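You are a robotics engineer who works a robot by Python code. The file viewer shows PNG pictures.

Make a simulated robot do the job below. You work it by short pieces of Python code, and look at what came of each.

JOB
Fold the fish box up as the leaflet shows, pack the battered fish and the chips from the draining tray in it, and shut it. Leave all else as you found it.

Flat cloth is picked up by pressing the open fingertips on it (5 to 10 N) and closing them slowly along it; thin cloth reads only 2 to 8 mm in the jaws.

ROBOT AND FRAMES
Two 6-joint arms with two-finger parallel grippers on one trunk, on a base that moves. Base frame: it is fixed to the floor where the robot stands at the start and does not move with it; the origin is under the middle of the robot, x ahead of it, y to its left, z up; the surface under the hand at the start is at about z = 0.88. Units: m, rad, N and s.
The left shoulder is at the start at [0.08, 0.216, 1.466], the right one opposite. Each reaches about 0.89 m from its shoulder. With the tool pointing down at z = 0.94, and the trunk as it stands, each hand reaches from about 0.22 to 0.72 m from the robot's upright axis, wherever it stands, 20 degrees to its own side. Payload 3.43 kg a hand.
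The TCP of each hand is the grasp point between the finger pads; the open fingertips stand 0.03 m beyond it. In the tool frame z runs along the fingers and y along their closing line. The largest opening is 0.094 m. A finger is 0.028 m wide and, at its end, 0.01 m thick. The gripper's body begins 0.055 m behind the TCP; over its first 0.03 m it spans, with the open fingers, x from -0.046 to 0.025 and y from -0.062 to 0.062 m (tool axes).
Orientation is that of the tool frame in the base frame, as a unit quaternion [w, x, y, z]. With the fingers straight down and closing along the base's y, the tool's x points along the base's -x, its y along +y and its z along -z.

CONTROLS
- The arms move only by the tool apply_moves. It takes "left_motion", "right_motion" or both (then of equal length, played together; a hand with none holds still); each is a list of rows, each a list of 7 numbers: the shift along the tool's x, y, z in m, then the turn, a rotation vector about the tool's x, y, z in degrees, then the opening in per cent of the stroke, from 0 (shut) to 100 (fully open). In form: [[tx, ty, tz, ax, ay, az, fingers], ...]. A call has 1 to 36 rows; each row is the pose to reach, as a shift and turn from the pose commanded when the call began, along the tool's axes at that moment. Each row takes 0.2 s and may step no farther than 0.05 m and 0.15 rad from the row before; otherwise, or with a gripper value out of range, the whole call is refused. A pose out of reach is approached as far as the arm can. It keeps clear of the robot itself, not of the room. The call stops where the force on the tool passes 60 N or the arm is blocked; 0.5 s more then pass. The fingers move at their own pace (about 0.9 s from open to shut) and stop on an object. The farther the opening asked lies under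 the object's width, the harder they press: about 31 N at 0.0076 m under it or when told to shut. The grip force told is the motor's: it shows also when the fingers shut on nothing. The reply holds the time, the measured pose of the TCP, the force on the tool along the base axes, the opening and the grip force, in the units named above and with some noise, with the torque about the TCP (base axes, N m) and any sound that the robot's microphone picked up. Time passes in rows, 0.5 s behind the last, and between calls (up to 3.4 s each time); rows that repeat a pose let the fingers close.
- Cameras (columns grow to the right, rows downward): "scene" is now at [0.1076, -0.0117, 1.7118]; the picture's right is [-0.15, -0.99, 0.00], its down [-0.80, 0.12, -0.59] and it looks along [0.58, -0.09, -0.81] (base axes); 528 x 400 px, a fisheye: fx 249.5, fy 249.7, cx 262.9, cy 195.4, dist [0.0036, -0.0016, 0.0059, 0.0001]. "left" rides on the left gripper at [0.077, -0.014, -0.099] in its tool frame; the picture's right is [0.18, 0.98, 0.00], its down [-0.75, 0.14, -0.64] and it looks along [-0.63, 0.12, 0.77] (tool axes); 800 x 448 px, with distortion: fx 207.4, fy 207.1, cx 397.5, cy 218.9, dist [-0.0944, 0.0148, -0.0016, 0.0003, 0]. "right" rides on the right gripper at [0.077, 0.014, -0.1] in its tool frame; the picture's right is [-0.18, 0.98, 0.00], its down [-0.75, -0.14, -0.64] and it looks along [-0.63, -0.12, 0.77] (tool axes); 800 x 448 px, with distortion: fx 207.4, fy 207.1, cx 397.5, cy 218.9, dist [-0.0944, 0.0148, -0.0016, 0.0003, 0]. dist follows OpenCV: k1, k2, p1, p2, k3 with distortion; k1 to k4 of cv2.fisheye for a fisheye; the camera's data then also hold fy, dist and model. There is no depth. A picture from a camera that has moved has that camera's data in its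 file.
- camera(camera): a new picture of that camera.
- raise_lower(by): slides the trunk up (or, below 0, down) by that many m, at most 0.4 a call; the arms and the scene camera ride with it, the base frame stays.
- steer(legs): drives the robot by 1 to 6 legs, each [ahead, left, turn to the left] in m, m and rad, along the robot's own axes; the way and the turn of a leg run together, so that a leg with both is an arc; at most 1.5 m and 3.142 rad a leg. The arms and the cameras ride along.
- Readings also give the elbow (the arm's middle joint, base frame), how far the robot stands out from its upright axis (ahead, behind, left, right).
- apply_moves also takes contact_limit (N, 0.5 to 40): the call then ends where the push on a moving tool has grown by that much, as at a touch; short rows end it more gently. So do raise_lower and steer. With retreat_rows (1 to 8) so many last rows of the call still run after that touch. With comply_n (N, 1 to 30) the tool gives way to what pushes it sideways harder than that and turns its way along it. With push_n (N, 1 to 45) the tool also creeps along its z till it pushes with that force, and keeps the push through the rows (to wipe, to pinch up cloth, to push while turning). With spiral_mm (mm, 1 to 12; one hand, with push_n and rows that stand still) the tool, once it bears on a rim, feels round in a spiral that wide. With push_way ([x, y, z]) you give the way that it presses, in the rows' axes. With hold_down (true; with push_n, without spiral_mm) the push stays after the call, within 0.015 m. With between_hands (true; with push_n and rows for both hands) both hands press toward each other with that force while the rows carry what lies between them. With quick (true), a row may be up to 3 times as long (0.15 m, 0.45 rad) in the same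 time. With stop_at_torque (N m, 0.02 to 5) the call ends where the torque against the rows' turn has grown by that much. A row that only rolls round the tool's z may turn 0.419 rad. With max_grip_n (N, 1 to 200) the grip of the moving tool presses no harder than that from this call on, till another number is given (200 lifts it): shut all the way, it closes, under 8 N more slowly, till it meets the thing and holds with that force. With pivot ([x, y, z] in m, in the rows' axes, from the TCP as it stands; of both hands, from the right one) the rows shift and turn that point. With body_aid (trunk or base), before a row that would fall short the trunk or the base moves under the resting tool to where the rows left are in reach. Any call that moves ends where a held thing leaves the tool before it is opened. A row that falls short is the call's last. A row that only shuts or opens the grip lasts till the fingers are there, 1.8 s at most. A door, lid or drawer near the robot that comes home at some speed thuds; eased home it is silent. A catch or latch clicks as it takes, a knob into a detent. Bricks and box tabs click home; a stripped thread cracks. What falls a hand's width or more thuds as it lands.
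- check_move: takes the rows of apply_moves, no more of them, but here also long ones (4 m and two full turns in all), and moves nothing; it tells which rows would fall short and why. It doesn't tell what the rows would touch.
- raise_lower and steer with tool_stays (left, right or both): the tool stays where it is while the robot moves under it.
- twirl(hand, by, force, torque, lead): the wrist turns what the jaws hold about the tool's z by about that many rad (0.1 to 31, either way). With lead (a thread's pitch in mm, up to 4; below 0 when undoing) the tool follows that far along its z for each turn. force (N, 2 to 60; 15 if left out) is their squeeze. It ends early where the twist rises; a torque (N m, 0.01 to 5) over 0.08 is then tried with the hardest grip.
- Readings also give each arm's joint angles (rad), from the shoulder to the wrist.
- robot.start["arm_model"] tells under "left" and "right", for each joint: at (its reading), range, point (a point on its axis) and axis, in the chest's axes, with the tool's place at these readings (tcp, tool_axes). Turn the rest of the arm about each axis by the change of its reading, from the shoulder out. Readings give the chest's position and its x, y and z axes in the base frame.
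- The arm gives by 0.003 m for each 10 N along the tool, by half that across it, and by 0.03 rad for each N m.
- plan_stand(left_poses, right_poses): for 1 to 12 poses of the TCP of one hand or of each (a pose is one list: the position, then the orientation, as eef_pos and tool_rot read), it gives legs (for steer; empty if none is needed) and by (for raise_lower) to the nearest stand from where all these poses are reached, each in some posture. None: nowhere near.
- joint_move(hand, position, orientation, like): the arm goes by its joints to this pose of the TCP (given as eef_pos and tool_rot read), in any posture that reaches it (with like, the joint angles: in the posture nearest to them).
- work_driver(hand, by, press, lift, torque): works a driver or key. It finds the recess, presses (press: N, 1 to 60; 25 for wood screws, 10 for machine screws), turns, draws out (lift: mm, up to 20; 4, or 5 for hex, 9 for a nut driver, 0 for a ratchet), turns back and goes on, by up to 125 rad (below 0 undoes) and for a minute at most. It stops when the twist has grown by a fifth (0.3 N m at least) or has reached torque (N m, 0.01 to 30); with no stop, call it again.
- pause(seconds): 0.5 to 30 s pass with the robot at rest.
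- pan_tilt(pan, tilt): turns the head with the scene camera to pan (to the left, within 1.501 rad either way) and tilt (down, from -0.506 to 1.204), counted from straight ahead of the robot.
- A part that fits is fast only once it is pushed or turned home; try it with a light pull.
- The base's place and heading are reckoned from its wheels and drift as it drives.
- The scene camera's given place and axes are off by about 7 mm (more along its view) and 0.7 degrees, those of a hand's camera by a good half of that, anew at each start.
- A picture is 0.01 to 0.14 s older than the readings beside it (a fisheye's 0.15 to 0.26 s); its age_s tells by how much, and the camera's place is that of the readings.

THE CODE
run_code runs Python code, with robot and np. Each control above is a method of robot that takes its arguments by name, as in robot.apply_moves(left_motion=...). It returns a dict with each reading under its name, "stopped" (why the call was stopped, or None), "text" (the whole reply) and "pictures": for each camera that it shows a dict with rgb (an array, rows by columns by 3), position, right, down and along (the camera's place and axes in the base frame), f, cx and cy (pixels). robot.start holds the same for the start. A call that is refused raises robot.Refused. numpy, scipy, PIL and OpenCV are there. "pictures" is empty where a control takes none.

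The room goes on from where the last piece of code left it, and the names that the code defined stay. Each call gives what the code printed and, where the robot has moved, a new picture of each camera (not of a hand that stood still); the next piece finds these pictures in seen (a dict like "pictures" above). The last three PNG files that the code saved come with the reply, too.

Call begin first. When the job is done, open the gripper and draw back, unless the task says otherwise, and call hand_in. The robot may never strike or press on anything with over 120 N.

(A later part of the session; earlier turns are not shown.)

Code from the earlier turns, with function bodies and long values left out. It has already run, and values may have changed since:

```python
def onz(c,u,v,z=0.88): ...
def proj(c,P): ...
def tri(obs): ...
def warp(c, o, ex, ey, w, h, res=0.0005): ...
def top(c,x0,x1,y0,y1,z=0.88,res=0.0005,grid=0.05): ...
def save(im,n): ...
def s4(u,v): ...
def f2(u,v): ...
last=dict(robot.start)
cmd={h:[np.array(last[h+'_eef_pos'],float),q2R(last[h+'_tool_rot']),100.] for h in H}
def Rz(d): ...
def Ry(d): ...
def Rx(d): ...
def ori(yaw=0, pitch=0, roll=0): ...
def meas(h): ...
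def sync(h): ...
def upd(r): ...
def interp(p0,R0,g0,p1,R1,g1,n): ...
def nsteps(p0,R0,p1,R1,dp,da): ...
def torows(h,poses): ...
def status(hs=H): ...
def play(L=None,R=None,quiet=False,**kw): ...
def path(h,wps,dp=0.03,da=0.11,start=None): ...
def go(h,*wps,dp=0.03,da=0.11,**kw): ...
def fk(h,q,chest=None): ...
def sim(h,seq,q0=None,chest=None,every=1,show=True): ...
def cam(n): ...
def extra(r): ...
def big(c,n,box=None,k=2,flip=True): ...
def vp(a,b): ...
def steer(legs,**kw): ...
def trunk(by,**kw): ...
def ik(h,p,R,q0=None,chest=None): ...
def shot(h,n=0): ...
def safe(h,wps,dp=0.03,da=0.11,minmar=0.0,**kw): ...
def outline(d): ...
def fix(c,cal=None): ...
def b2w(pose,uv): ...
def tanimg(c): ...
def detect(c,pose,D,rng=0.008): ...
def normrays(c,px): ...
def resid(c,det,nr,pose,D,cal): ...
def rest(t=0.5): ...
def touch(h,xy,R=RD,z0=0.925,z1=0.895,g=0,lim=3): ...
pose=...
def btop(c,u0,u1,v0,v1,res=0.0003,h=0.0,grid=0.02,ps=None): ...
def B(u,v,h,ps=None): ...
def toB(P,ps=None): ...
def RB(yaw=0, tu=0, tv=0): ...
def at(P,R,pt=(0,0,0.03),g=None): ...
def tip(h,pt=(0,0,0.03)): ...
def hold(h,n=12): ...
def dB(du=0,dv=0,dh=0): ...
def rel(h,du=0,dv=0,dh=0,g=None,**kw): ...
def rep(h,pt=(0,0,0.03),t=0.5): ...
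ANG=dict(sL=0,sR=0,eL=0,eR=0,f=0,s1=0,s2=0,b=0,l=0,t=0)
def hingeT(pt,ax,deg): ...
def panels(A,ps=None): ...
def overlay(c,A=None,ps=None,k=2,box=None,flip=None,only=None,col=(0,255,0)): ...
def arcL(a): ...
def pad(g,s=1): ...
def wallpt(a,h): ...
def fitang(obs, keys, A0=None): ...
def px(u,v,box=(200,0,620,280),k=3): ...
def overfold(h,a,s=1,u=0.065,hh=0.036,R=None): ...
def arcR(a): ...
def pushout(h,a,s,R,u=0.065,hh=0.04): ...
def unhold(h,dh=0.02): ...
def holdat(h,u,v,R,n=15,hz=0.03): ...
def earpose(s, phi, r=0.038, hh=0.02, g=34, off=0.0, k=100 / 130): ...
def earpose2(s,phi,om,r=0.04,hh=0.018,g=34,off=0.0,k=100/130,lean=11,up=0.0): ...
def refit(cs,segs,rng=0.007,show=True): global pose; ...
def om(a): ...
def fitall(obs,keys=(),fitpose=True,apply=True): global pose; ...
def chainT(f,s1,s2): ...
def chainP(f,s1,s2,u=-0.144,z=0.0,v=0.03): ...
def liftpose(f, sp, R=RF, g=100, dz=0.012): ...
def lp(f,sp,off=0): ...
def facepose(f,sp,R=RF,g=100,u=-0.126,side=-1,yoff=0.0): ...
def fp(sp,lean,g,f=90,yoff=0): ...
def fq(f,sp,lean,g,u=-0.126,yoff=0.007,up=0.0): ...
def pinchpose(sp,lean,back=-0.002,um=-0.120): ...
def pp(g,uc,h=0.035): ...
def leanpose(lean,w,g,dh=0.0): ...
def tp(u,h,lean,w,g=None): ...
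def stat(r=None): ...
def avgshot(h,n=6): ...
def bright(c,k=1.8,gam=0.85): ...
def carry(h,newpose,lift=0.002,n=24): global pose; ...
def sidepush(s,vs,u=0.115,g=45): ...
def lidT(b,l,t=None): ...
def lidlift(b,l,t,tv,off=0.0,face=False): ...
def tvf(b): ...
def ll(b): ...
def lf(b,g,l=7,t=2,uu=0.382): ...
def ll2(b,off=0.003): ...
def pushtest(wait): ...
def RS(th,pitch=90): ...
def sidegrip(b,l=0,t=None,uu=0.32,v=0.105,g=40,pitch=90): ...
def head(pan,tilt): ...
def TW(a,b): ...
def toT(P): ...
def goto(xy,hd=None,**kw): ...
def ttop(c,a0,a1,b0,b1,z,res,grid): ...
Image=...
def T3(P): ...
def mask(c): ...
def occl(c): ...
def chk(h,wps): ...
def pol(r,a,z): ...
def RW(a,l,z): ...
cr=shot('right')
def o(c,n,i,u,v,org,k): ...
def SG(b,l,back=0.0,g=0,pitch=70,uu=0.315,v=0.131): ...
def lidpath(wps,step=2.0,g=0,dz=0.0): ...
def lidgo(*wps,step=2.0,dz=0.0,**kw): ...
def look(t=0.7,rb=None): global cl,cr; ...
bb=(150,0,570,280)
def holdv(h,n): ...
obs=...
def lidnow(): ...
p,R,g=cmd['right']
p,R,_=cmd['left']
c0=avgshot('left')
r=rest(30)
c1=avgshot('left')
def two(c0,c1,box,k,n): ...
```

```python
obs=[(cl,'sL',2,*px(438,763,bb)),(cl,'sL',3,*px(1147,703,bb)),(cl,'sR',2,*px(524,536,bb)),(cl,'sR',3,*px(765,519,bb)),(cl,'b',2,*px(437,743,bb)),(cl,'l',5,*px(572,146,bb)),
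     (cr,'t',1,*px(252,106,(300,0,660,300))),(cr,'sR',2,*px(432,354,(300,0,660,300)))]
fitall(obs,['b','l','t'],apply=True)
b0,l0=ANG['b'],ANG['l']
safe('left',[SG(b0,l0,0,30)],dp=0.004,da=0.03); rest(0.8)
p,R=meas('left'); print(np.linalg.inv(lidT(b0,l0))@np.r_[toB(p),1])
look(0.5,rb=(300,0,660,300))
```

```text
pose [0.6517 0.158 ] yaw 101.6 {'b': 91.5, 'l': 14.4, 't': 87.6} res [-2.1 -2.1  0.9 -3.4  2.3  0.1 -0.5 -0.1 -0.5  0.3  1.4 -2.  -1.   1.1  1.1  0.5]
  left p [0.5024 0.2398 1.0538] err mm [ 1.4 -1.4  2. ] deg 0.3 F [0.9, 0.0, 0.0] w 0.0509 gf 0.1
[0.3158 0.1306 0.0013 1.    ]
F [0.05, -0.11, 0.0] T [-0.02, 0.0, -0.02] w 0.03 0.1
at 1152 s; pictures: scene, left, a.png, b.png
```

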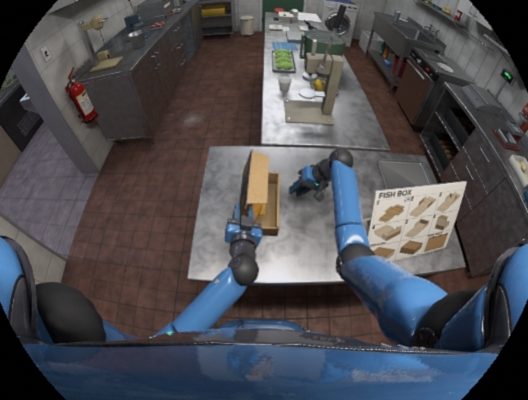

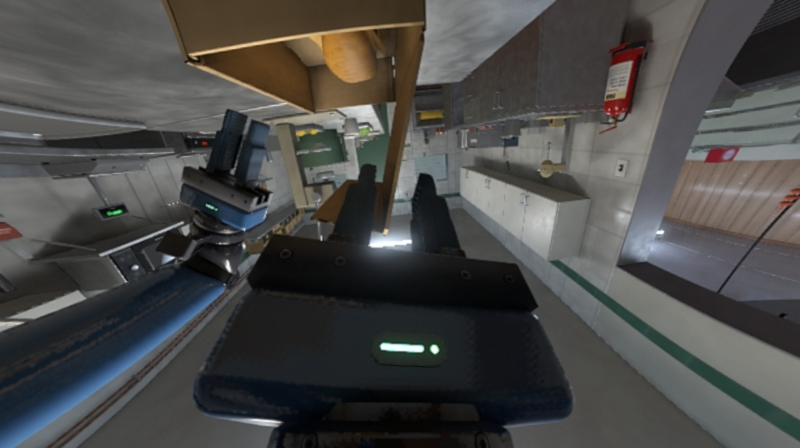

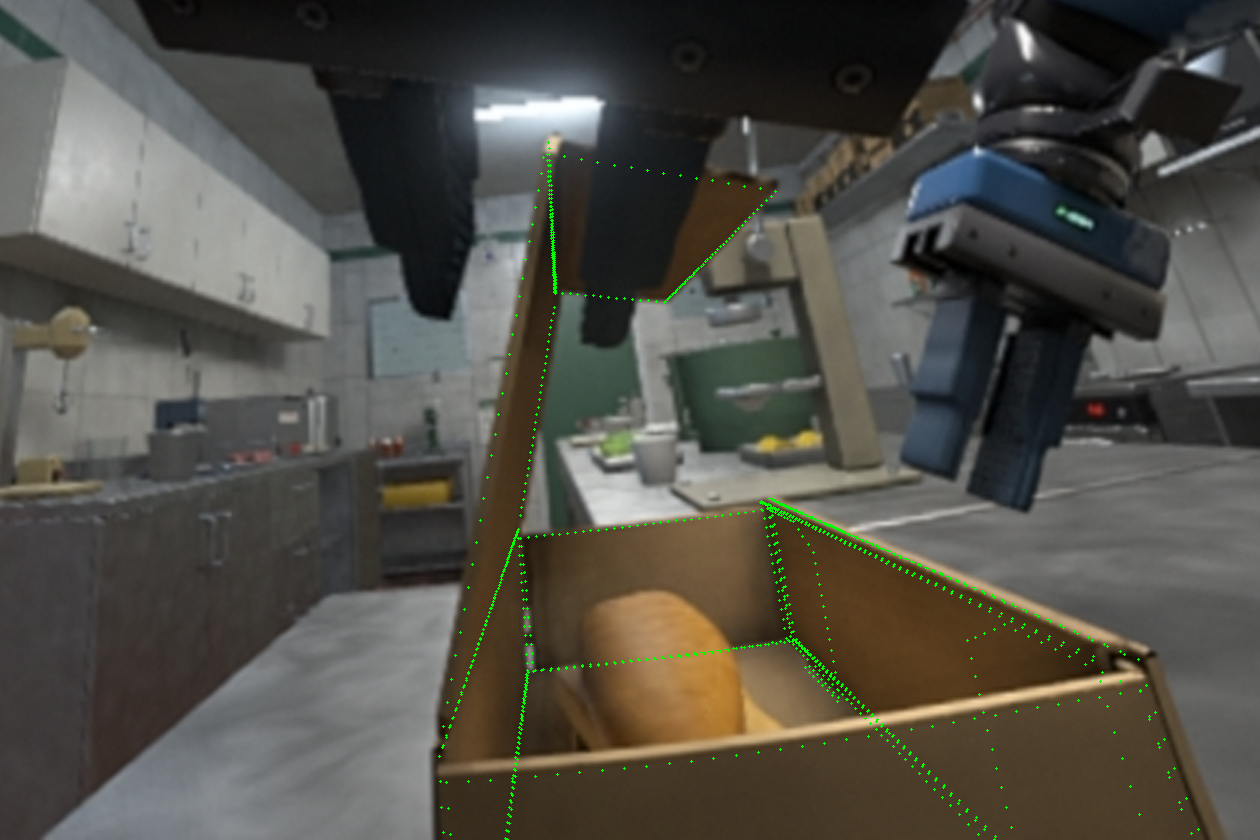

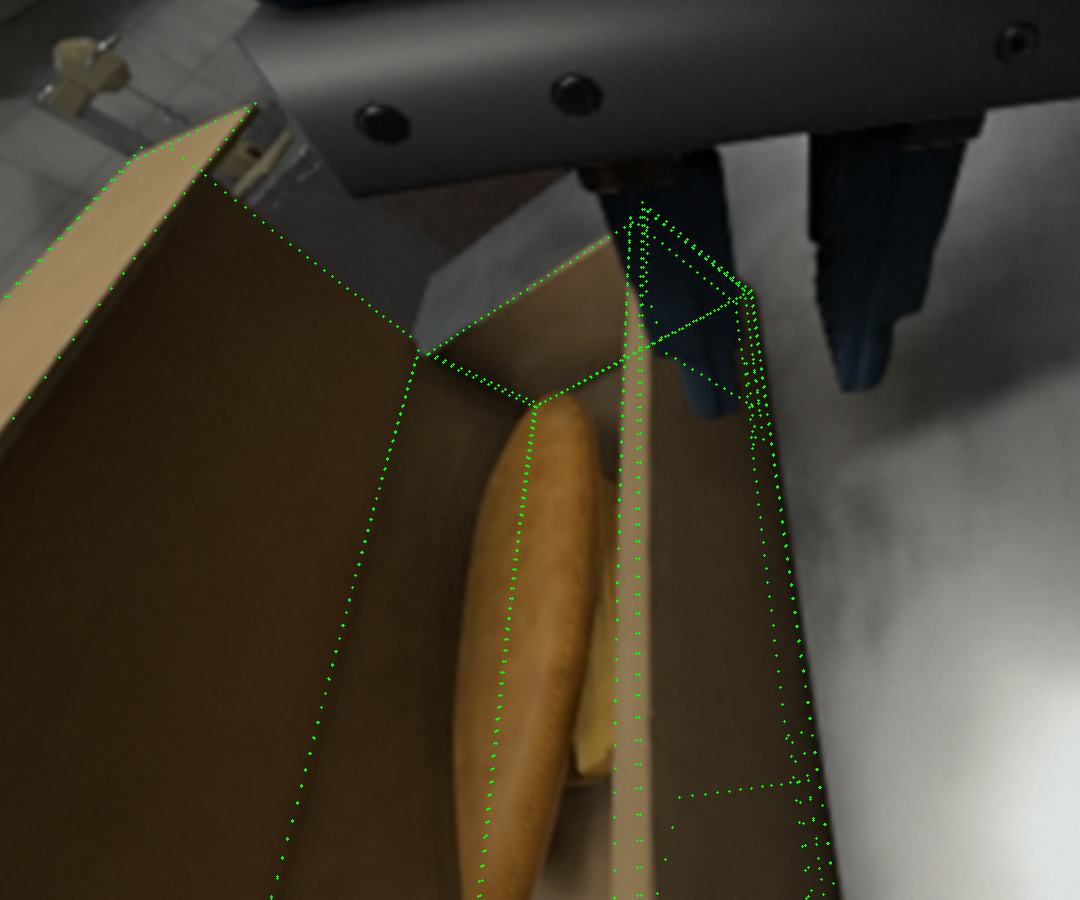

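```python
RP=RB(-90,45,-5); PT=(0,0.009,0.03)
wr=[at(B(-0.045,0.0,0.12),RP,PT,0)]
q_=sim('right',path('right',wr)); chk('right',wr); print(np.round([toB(x) for x in fk('right',q_)[2]],3), toB([0.62,-0.137,1.137]))
safe('right',wr,dp=0.012,da=0.07)
play(L=[SG(b0,l0,0,0)]*4,max_grip_n=12); rest(1.0); print(last['left_width'],last['left_finger_force'],last['left_mean force'])
lidgo((91.5,35),dz=-0.0005,step=2); rest(0.5); print(last['left_mean force'],last['left_ft_torque'])
lidgo((91.5,50.5),dz=-0.0005,step=2)
look(0.7,rb=(300,0,660,300))
```

```text
right rows 3 worst margin,row,joint (0.342, 2, 5) err 0.0000 jump 0.08 q end [ 0.12  0.42  0.    1.28  0.79 -1.67 -0.03]
every row is in reach
[[-0.174  0.514  0.69 ]
 [-0.174  0.514  0.589]
 [-0.178  0.47   0.489]
 [-0.19   0.332  0.273]
 [-0.199  0.227  0.25 ]
 [-0.218  0.014  0.279]
 [-0.168  0.01   0.23 ]] [-0.2826  0.0903  0.257 ]
  right p [0.6659 0.0855 1.0171] err mm [ 0.9 -1.1  2.3] deg 0.2 F [0.2, -0.1, 0.3] w 0.0008 gf 0.1
  left p [0.5019 0.2405 1.0526] err mm [ 0.9 -0.7  0.8] deg 0.3 F [-1.2, 0.6, 0.3] w 0.002 gf 12.9
0.002 13.1 [-0.53, 0.08, 0.05]
left rows 11 worst margin,row,joint (0.6, 0, 3) err 0.0000 jump 0.02 q end [-0.86 -0.15  0.    1.8  -1.21 -1.09  0.66]
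  left p [0.5084 0.2063 1.0357] err mm [ 0.7 -1.9  0.5] deg 0.2 F [0.0, -0.6, 3.0] w 0.0021 gf 13.7
[0.0, -0.77, 2.75] [-0.01, -0.01, 0.0]
left rows 8 worst margin,row,joint (0.786, 0, 3) err 0.0000 jump 0.02 q end [-0.93 -0.07  0.    1.62 -1.35 -1.18  0.57]
  left p [0.5123 0.1884 1.0181] err mm [0.5 0.  2.3] deg 0.3 F [-0.4, -0.7, 1.8] w 0.0021 gf 13.1
F [-0.06, -0.77, 1.85] T [-0.03, -0.05, 0.03] w 0.0021 13.3
at 1163 s; pictures: scene, right, left, a.png, b.png
```

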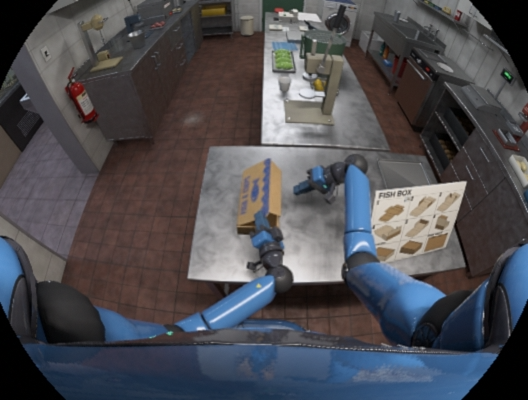

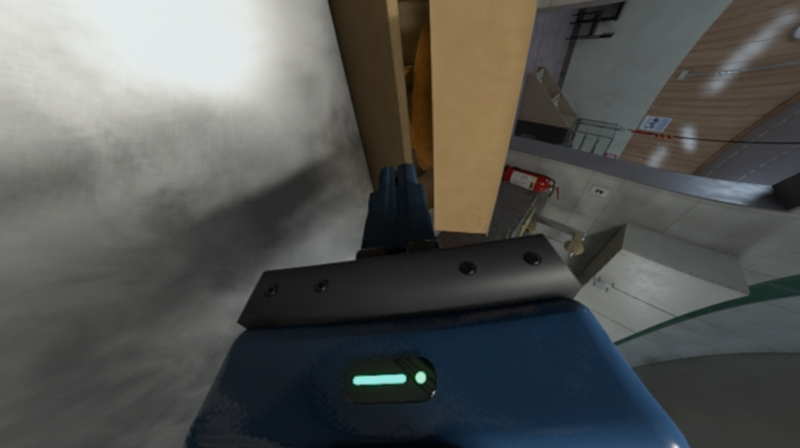

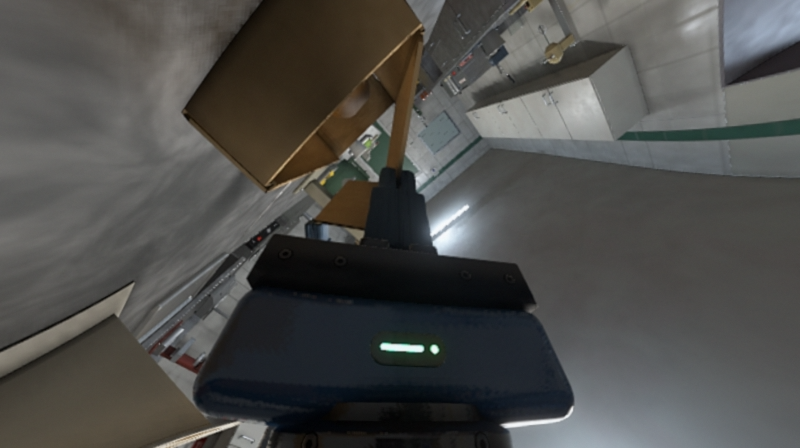

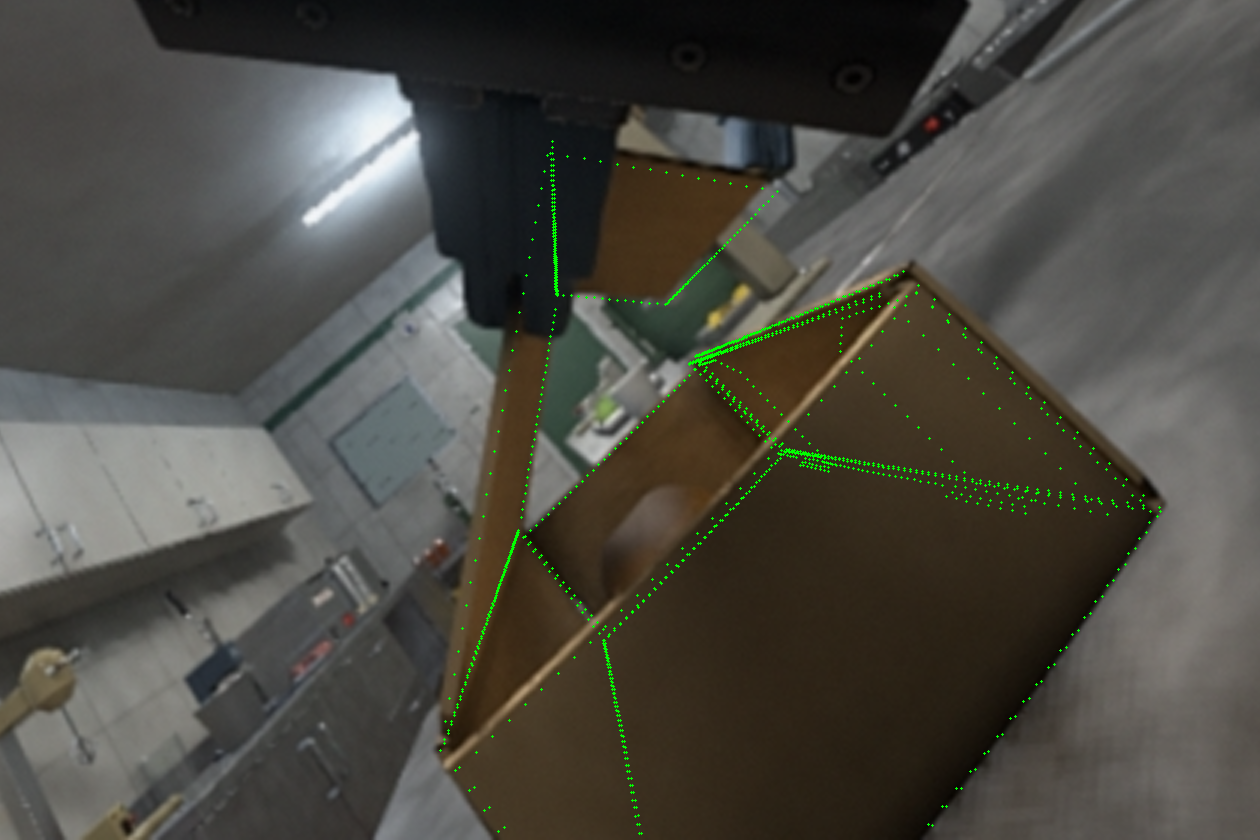

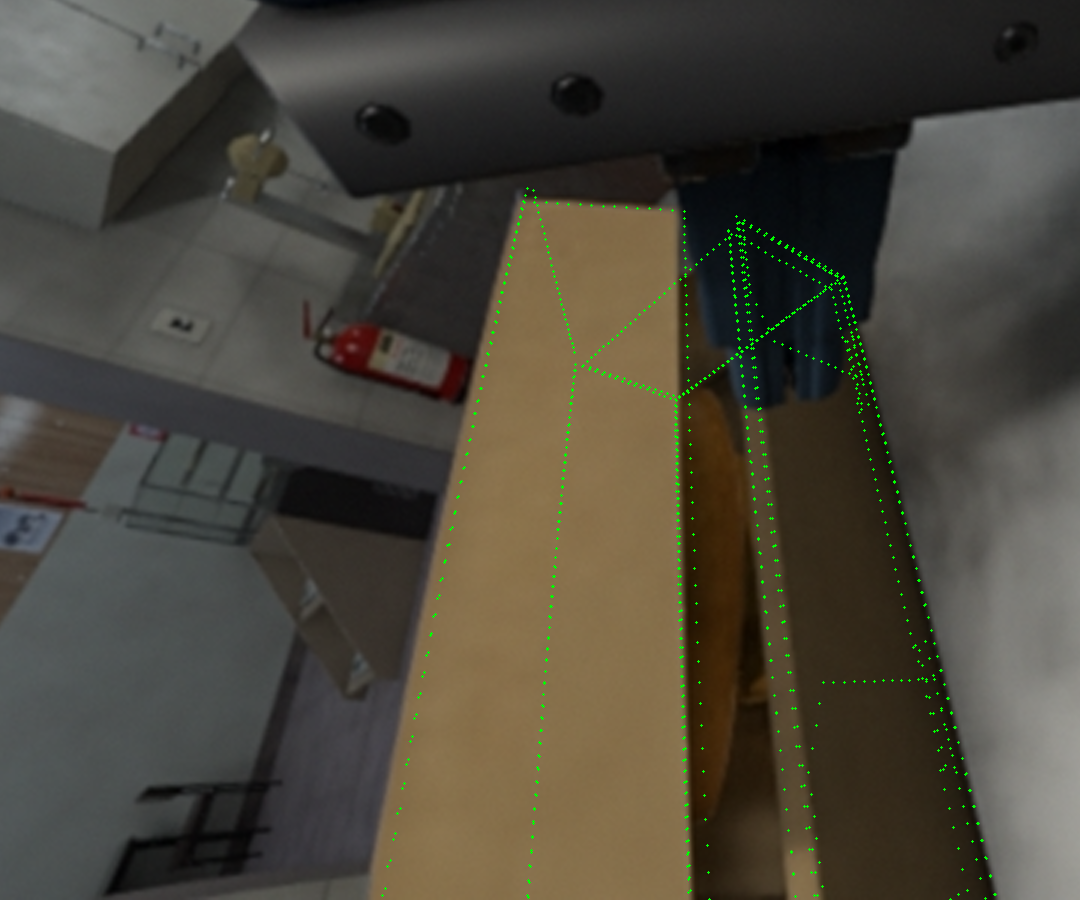

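```python
def fpt(b,l,t,d=0.031,off=-0.0012,v=0.0): return (lidT(b,l,t)@[0.342+d,v,off,1])[:3]
for l,t in [(50.5,85),(50.5,100),(50.5,113),(55,116),(58,115),(61,113),(64,110)]:
    print(l,t,np.round(fpt(91.5,l,t),4),'tip outer',np.round(fpt(91.5,l,t,0.062),4))
P0=fpt(91.5,50.5,85)
wr=[at(B(*(P0+[-0.012,0,0.007])),RP,PT,0),at(B(*P0),RP,PT,0)]+[at(B(*fpt(91.5,50.5,t)),RP,PT,0) for t in (92,99,106,113)]
r=safe('right',wr,dp=0.004,contact_limit=8)
ANG['t']=113
look(0.5,rb=(300,0,660,300)); print(tip('right',PT),last['right_mean force'])
```

```text
50.5 85 [0.0128 0.     0.1313] tip outer [-0.0083  0.      0.1086]
50.5 100 [0.019 0.    0.126] tip outer [0.0044 0.     0.0987]
50.5 113 [0.0253 0.     0.1229] tip outer [0.0173 0.     0.0929]
55 116 [0.0232 0.     0.1134] tip outer [0.0192 0.     0.0827]
58 115 [0.0206 0.     0.1074] tip outer [0.0177 0.     0.0765]
61 113 [0.0178 0.     0.1013] tip outer [0.0154 0.     0.0704]
64 110 [0.0148 0.     0.0951] tip outer [0.0124 0.     0.0642]
  right p [0.6508 0.1536 1.0175] err mm [-0.1 -1.9 -0.2] deg 0.2 F [0.7, -2.9, 1.6] w 0.0008 gf 0.1
F [-0.69, 0.94, 0.25] T [0.01, -0.05, 0.04] w 0.0021 13.0
[0.0237 0.0005 0.1229] [0.5, -2.7, 1.43]
at 1168 s; pictures: scene, right, a.png, b.png
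```

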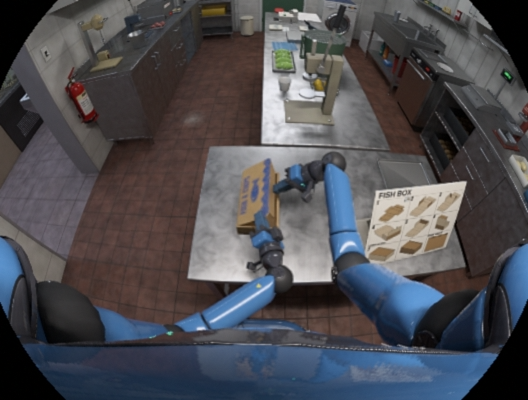

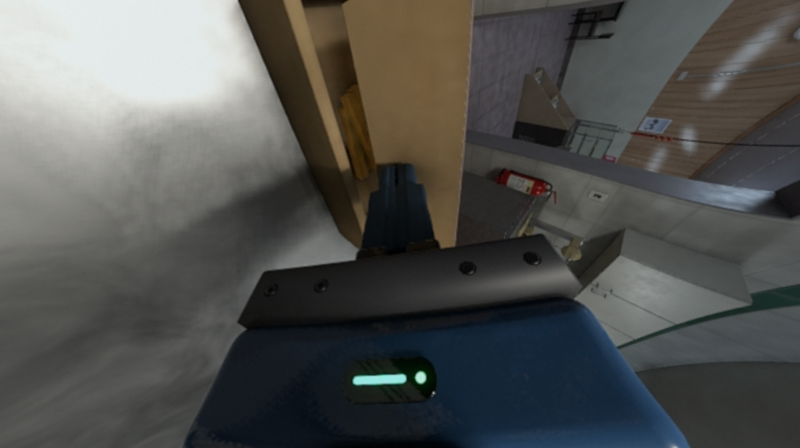

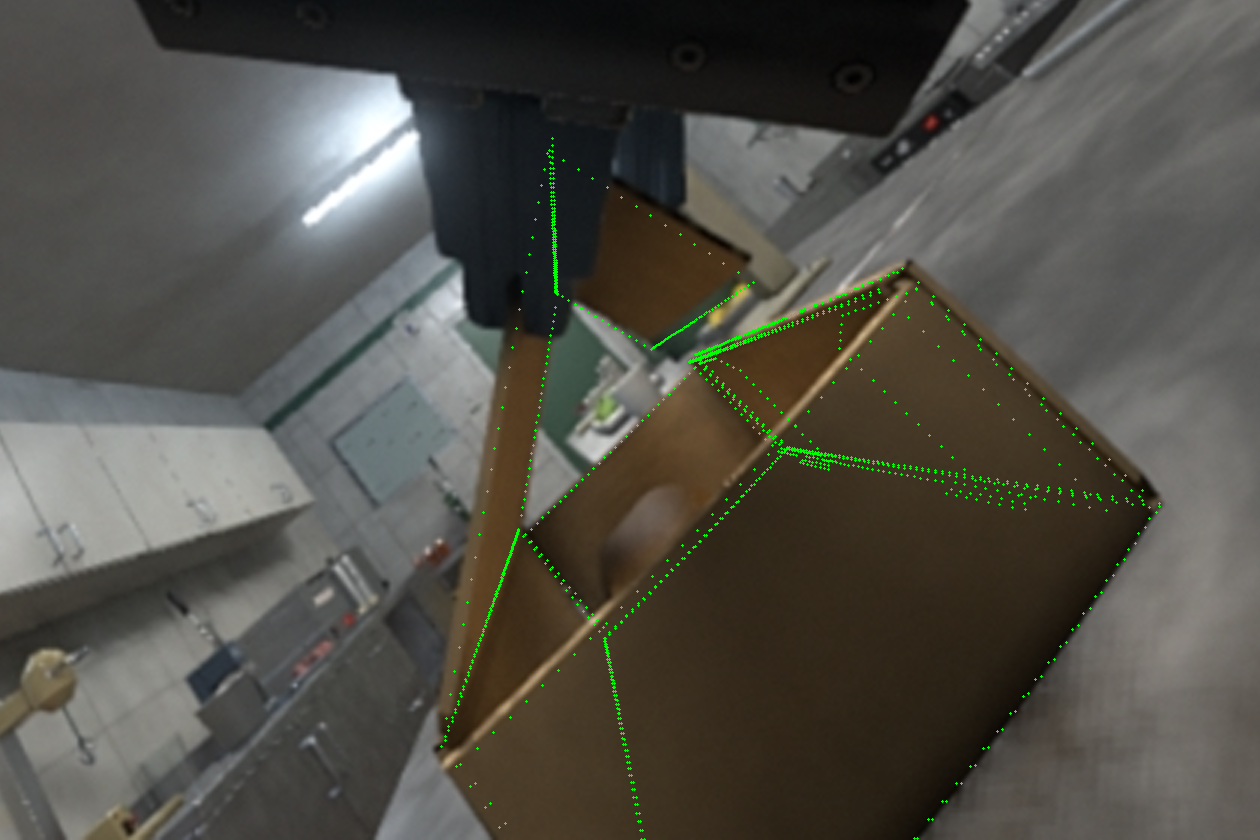

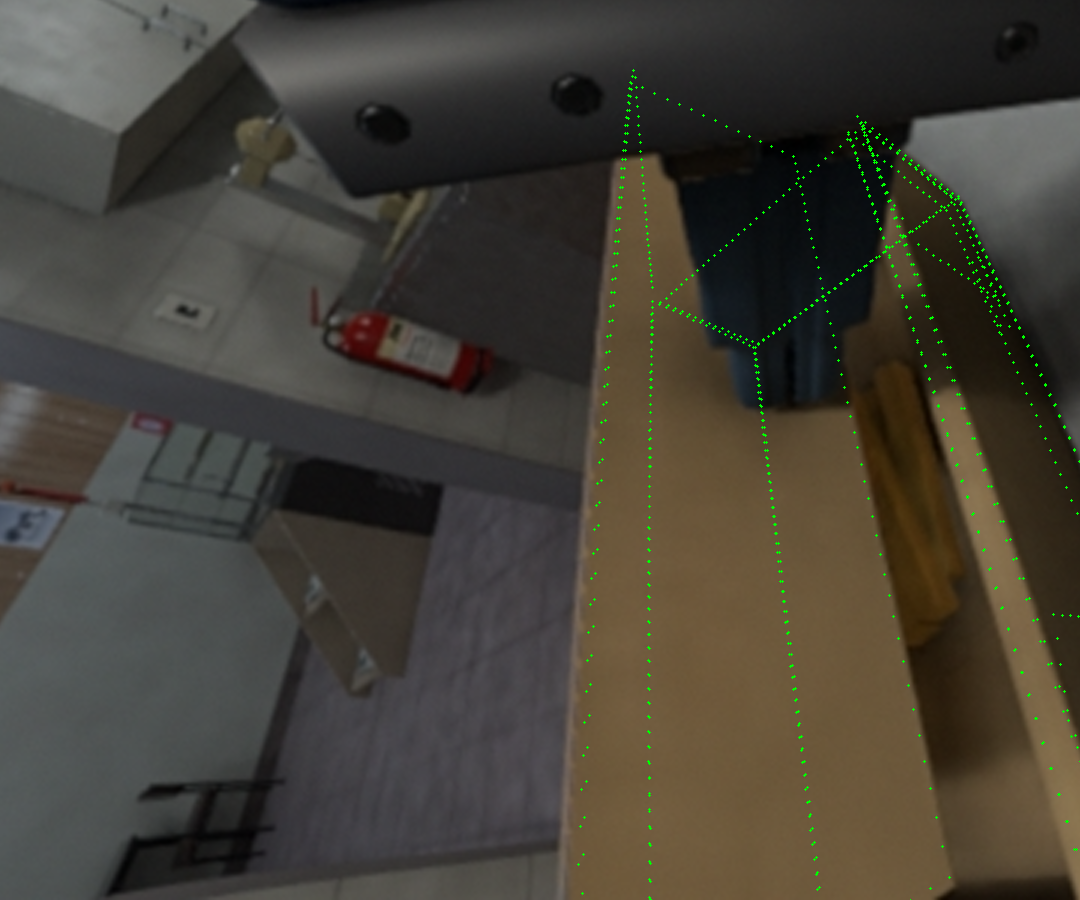

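```python
ls=np.linspace(50.5,64.5,15)[1:]
ts=np.interp(ls,[50.5,55,58,61,64.5],[113,117.5,118,116,112])
L=[(SG(91.5,l)[0],SG(91.5,l)[1],0) for l in ls]
Rr=[at(B(*fpt(91.5,l,t)),RP,PT,0) for l,t in zip(ls,ts)]
r=play(L=L,R=Rr,contact_limit=8)
if not r['stopped']: ANG['l']=64.5; ANG['t']=109
look(0.5,rb=(220,0,580,300)); print(tip('right',PT),last['right_mean force'])
```

```text
left p [0.5143 0.1755 0.9947] err mm [-0.2  0.1  0. ] deg 0.5 F [-0.8, 2.5, 0.1] w 0.0021 gf 13.3
  right p [0.6542 0.1448 0.9887] err mm [ 1.3 -1.3  0. ] deg 0.2 F [1.1, -2.4, 1.0] w 0.0008 gf 0.0
F [-1.2, 1.14, 0.14] T [-0.03, -0.07, 0.12] w 0.0021 13.0
[ 0.0141 -0.0011  0.0939] [0.79, -2.17, 0.83]
at 1172 s; pictures: scene, right, left, a.png, b.png
```

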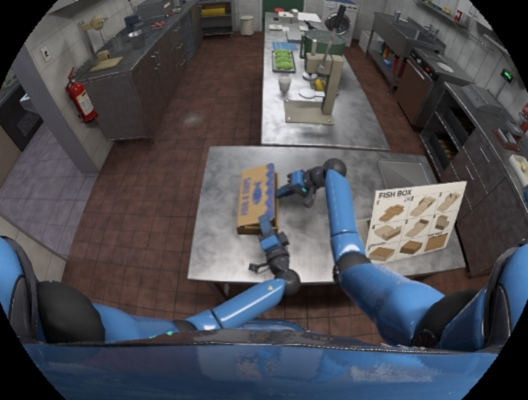

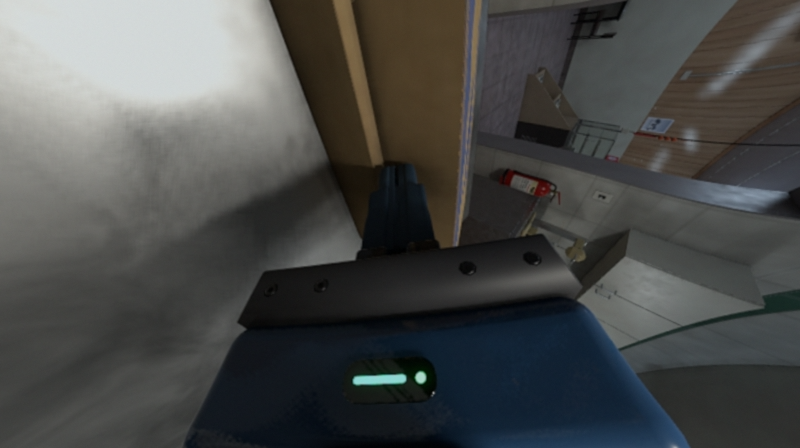

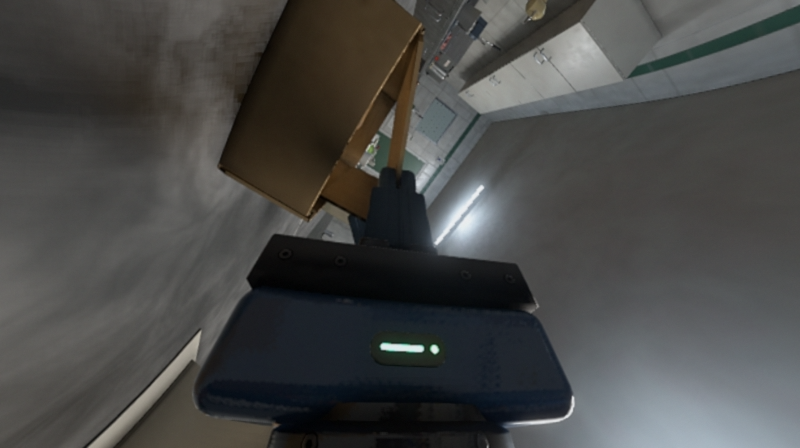

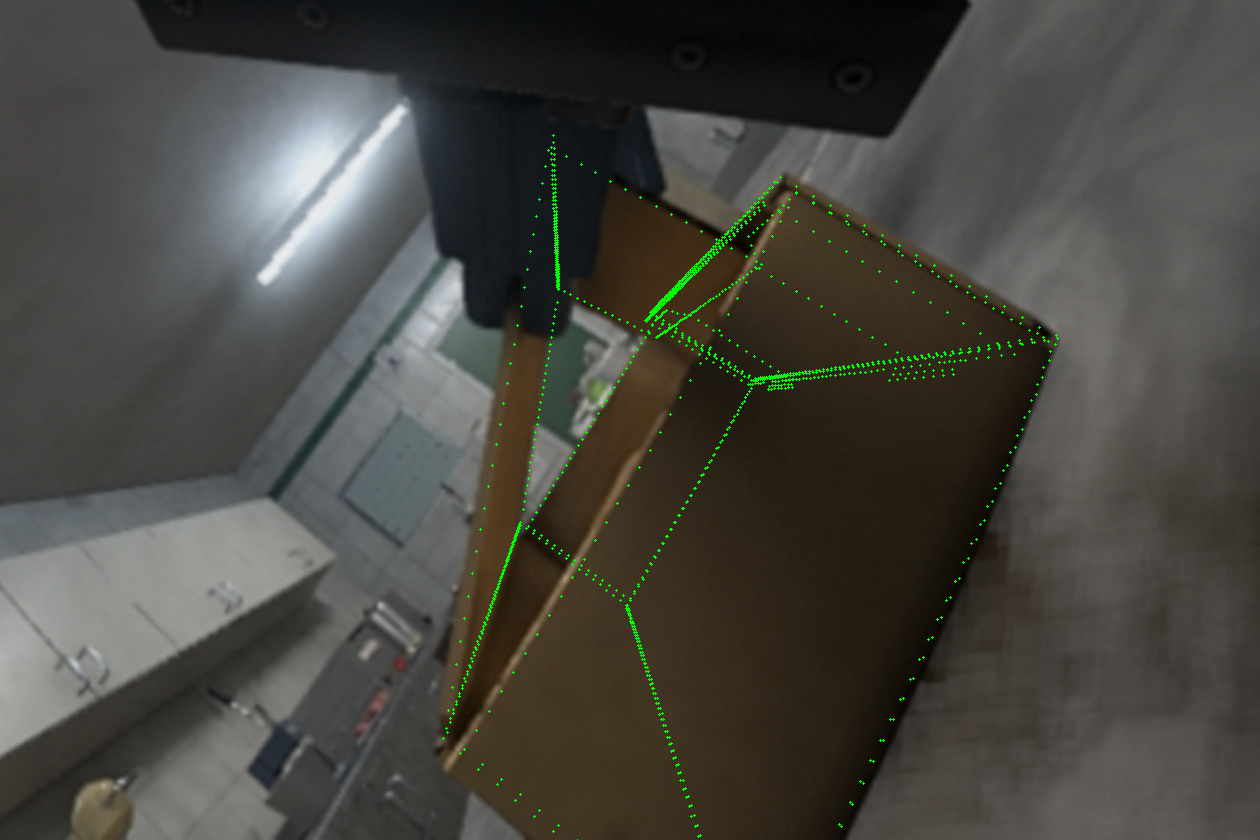

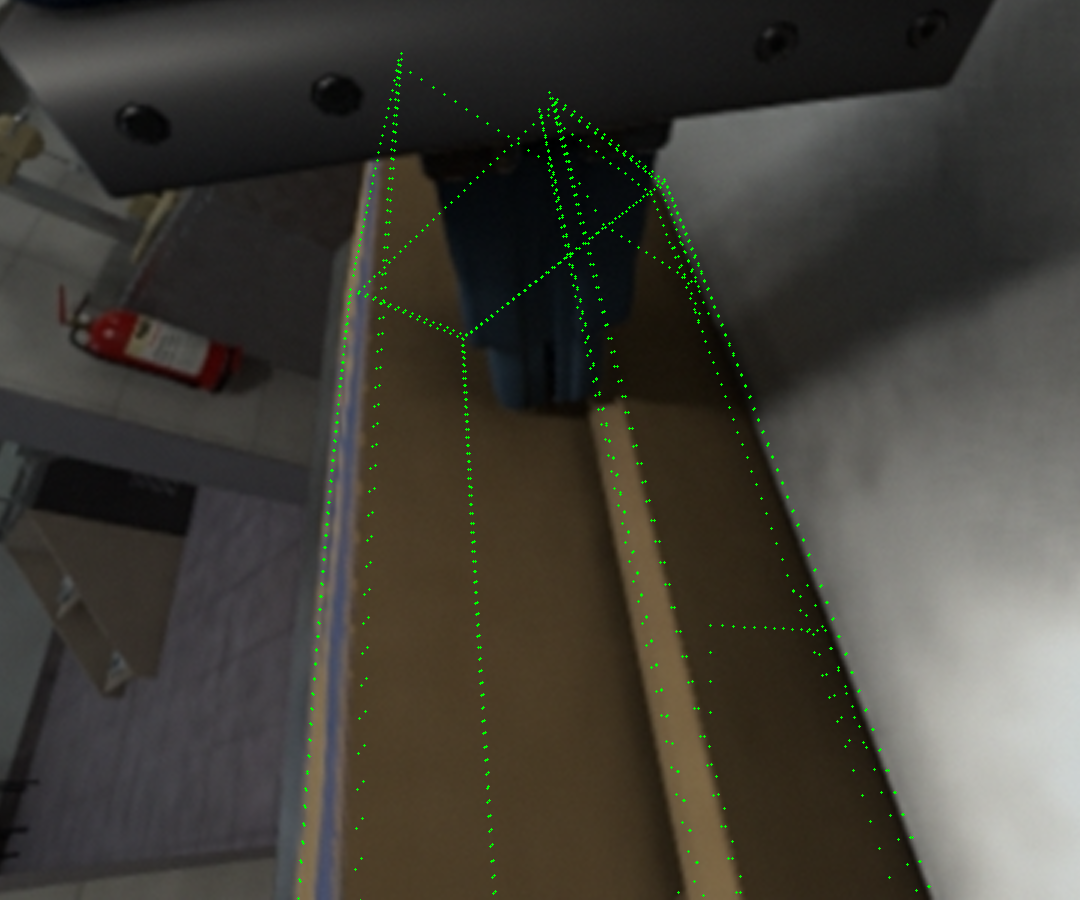

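```python
P=tip('right',PT)
safe('right',[at(B(P[0]-0.022,0,P[2]+0.008),RP,PT,0)],dp=0.005)
lidgo((91.5,71.5),dz=0,step=1.0,contact_limit=8); ANG['t']=103
RV=RB(-90,8,-3); PC=(0,0,0.03)
def lpt(b,l,r=0.10,off=-0.0012,v=-0.015): return (lidT(b,l)@[0.211+r,v,off,1])[:3]
print(lpt(91.5,71.5))
wr=[at(B(-0.015,-0.015,0.135),RB(-90,30,-5),PC,0),at(B(*(lpt(91.5,71.5)+[0,0,0.03])),RV,PC,0)]
sim('right',path('right',wr))
safe('right',wr,dp=0.012,da=0.07)
look(0.5,rb=(220,0,580,300)); print(tip('right',PC),last['right_mean force'])
```

```text
right p [0.6584 0.1227 0.9962] err mm [ 0.8 -0.3 -0.5] deg 0.2 F [-0.3, 0.2, 0.1] w 0.0012 gf 0.1
left rows 7 worst margin,row,joint (0.736, 6, 5) err 0.0000 jump 0.02 q end [-0.98  0.03  0.    1.33 -1.53 -1.27  0.47]
  left p [0.5154 0.1706 0.9833] err mm [ 0.  -0.3  0.5] deg 0.6 F [-0.4, 0.5, -0.4] w 0.0021 gf 12.9
[ 0.0443 -0.015   0.1033]
right rows 7 worst margin,row,joint (0.239, 6, 5) err 0.0000 jump 0.10 q end [-0.31  0.6   0.    1.27  0.12 -1.77  0.37]
  right p [0.6576 0.1987 1.0404] err mm [ 0.7 -1.3 -2.6] deg 0.2 F [-0.3, -0.4, -0.1] w 0.0012 gf 0.0
F [0.63, -0.1, -0.13] T [-0.15, -0.08, 0.02] w 0.0021 12.7
[ 0.0429 -0.0154  0.1306] [-0.02, 0.13, -0.61]
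at 1178 s; pictures: scene, right, left, a.png, b.png
```

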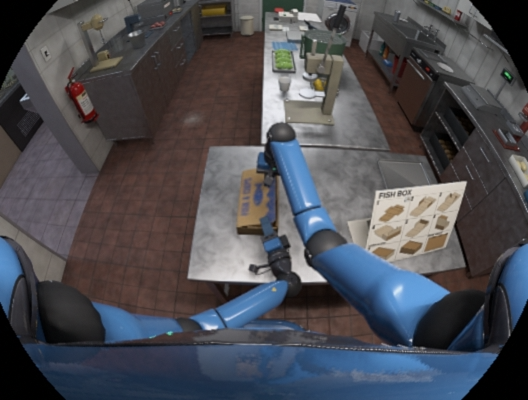

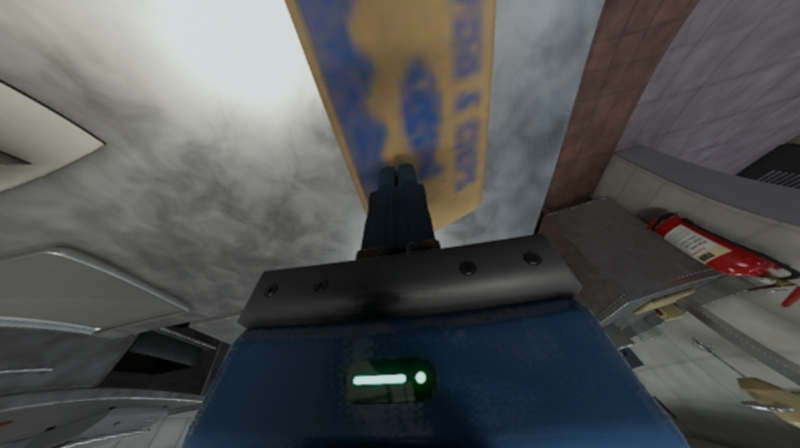

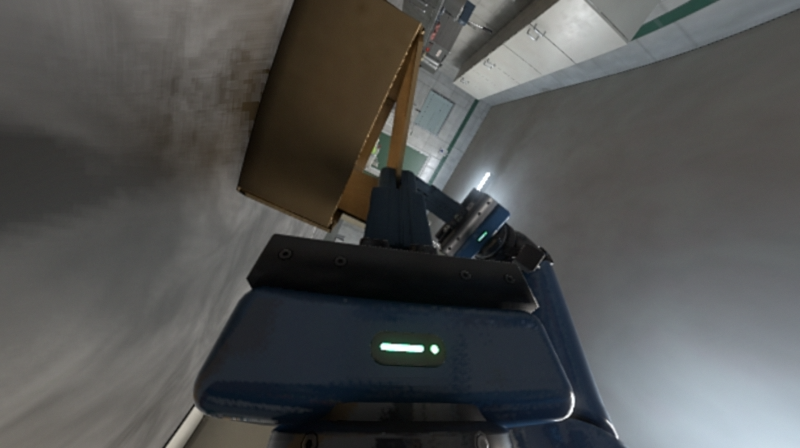

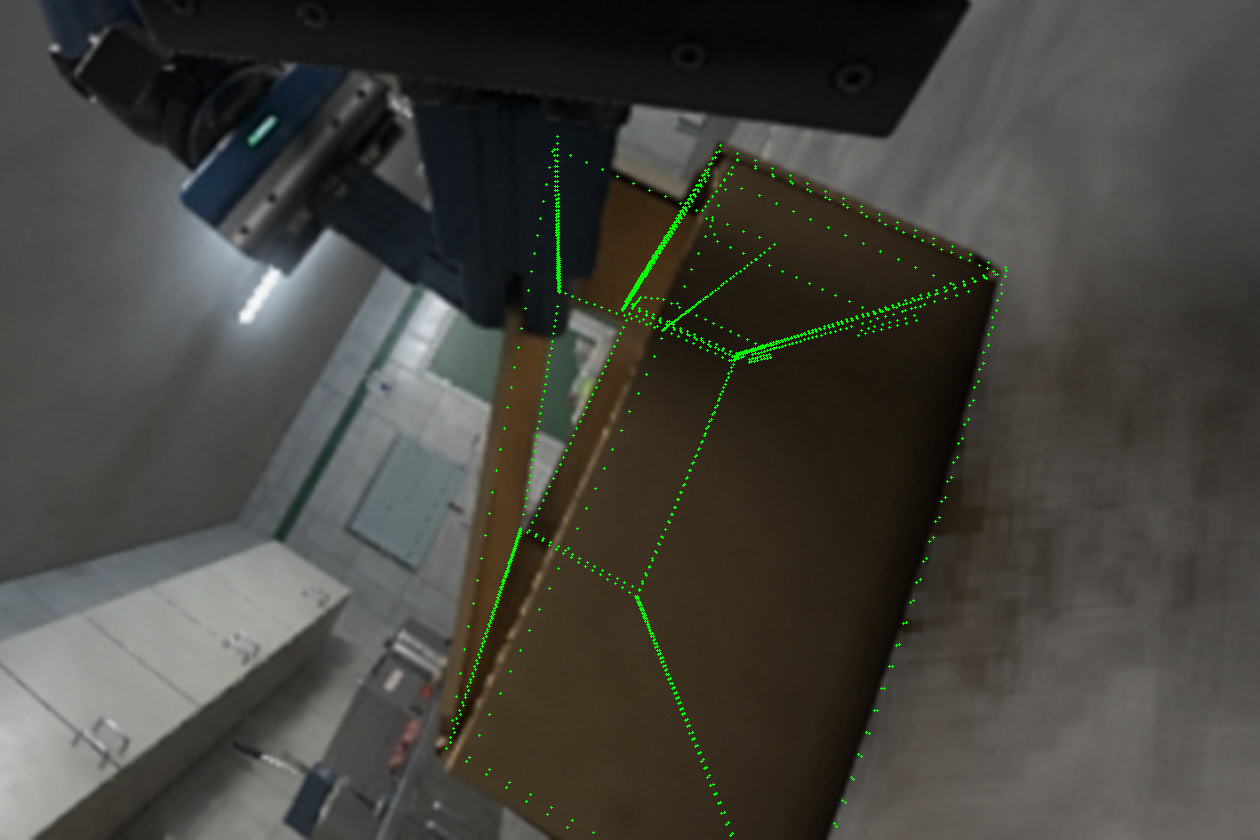

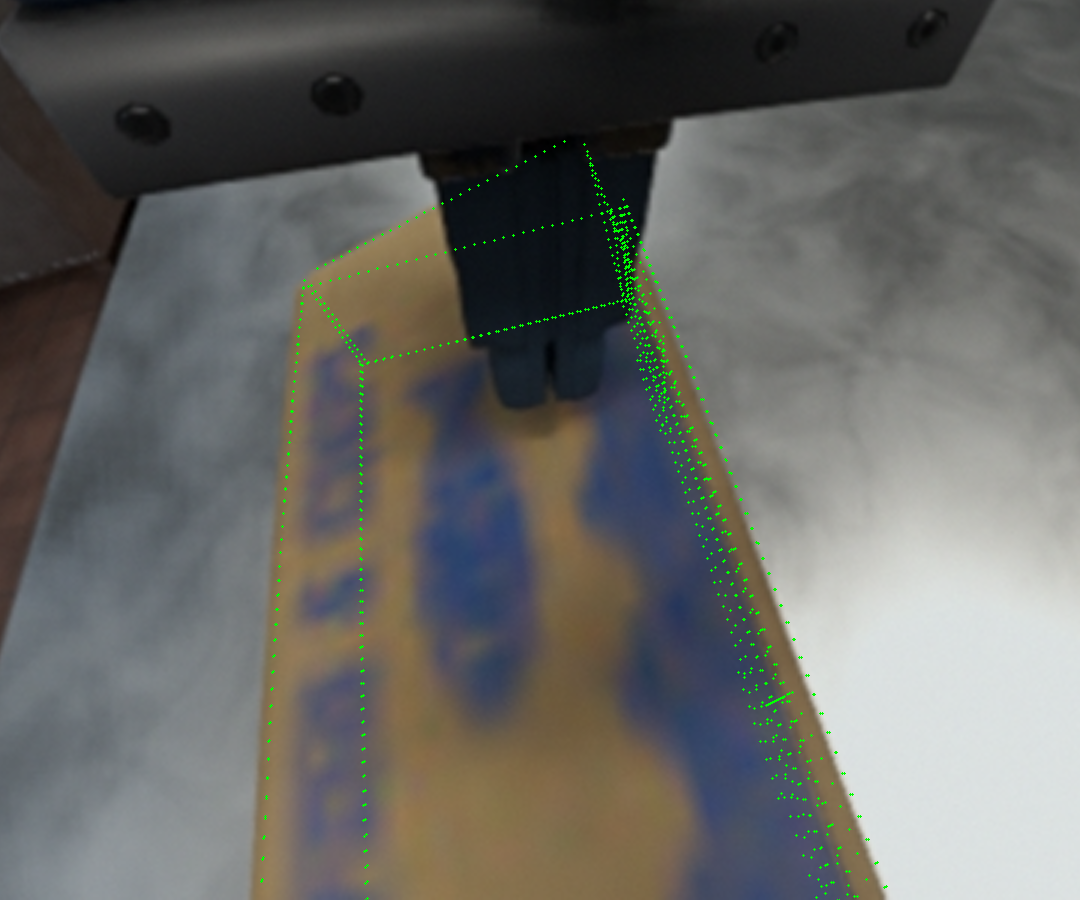

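```python
safe('right',[at(B(*(lpt(91.5,71.5)+[0,0,0.003])),RV,PC,0)],dp=0.003,contact_limit=2)
print(tip('right',PC))
p,R,_=cmd['left']
play(L=[(p,R,13)]*5); rest(0.7); print(last['left_width'],last['left_mean force'],last['right_mean force'])
r=go('left',(p-0.06*R[:,2],R,13),dp=0.004,contact_limit=4)
look(0.7,rb=(220,0,580,300)); print(tip('right',PC),last['right_mean force'])
```

```text
> stopped in row 9 (right hand): the force on the tool changed by as much as was asked; the commanded pose now lies on the row's line, as far along as the tool got
STOPPED stopped in row 9 (right hand): the force on the tool changed by as much as was asked; the commanded pose now lies on the row's line, as far along as the tool got
  right p [0.6571 0.1993 1.018 ] err mm [0. 0. 0.] deg 0.0 F [-0.1, -0.6, -0.1] w 0.0012 gf 0.0
[ 0.0436 -0.0151  0.1083]
  left p [0.5147 0.1701 0.9828] err mm [-0.7 -0.8 -0. ] deg 0.4 F [0.3, 0.2, -0.7] w 0.0122 gf 0.0
0.0122 [0.08, -0.06, -0.08] [0.66, -0.02, 0.57]
  > left hand out of reach, approached as far as the arm can: row 2 (row 2: the arm would meet the robot's body; short by 0.003 m and 0.0 rad)
  left p [0.5121 0.1683 0.9832] err mm [0. 0. 0.] deg 0.0 F [0.6, 0.3, -0.3] w 0.0122 gf 0.1
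F [-0.43, -0.1, 0.09] T [0.03, 0.01, -0.01] w 0.0122 0.0
[ 0.0435 -0.0142  0.1093] [0.32, 0.17, 0.74]
at 1184 s; pictures: scene, right, left, a.png, b.png
```

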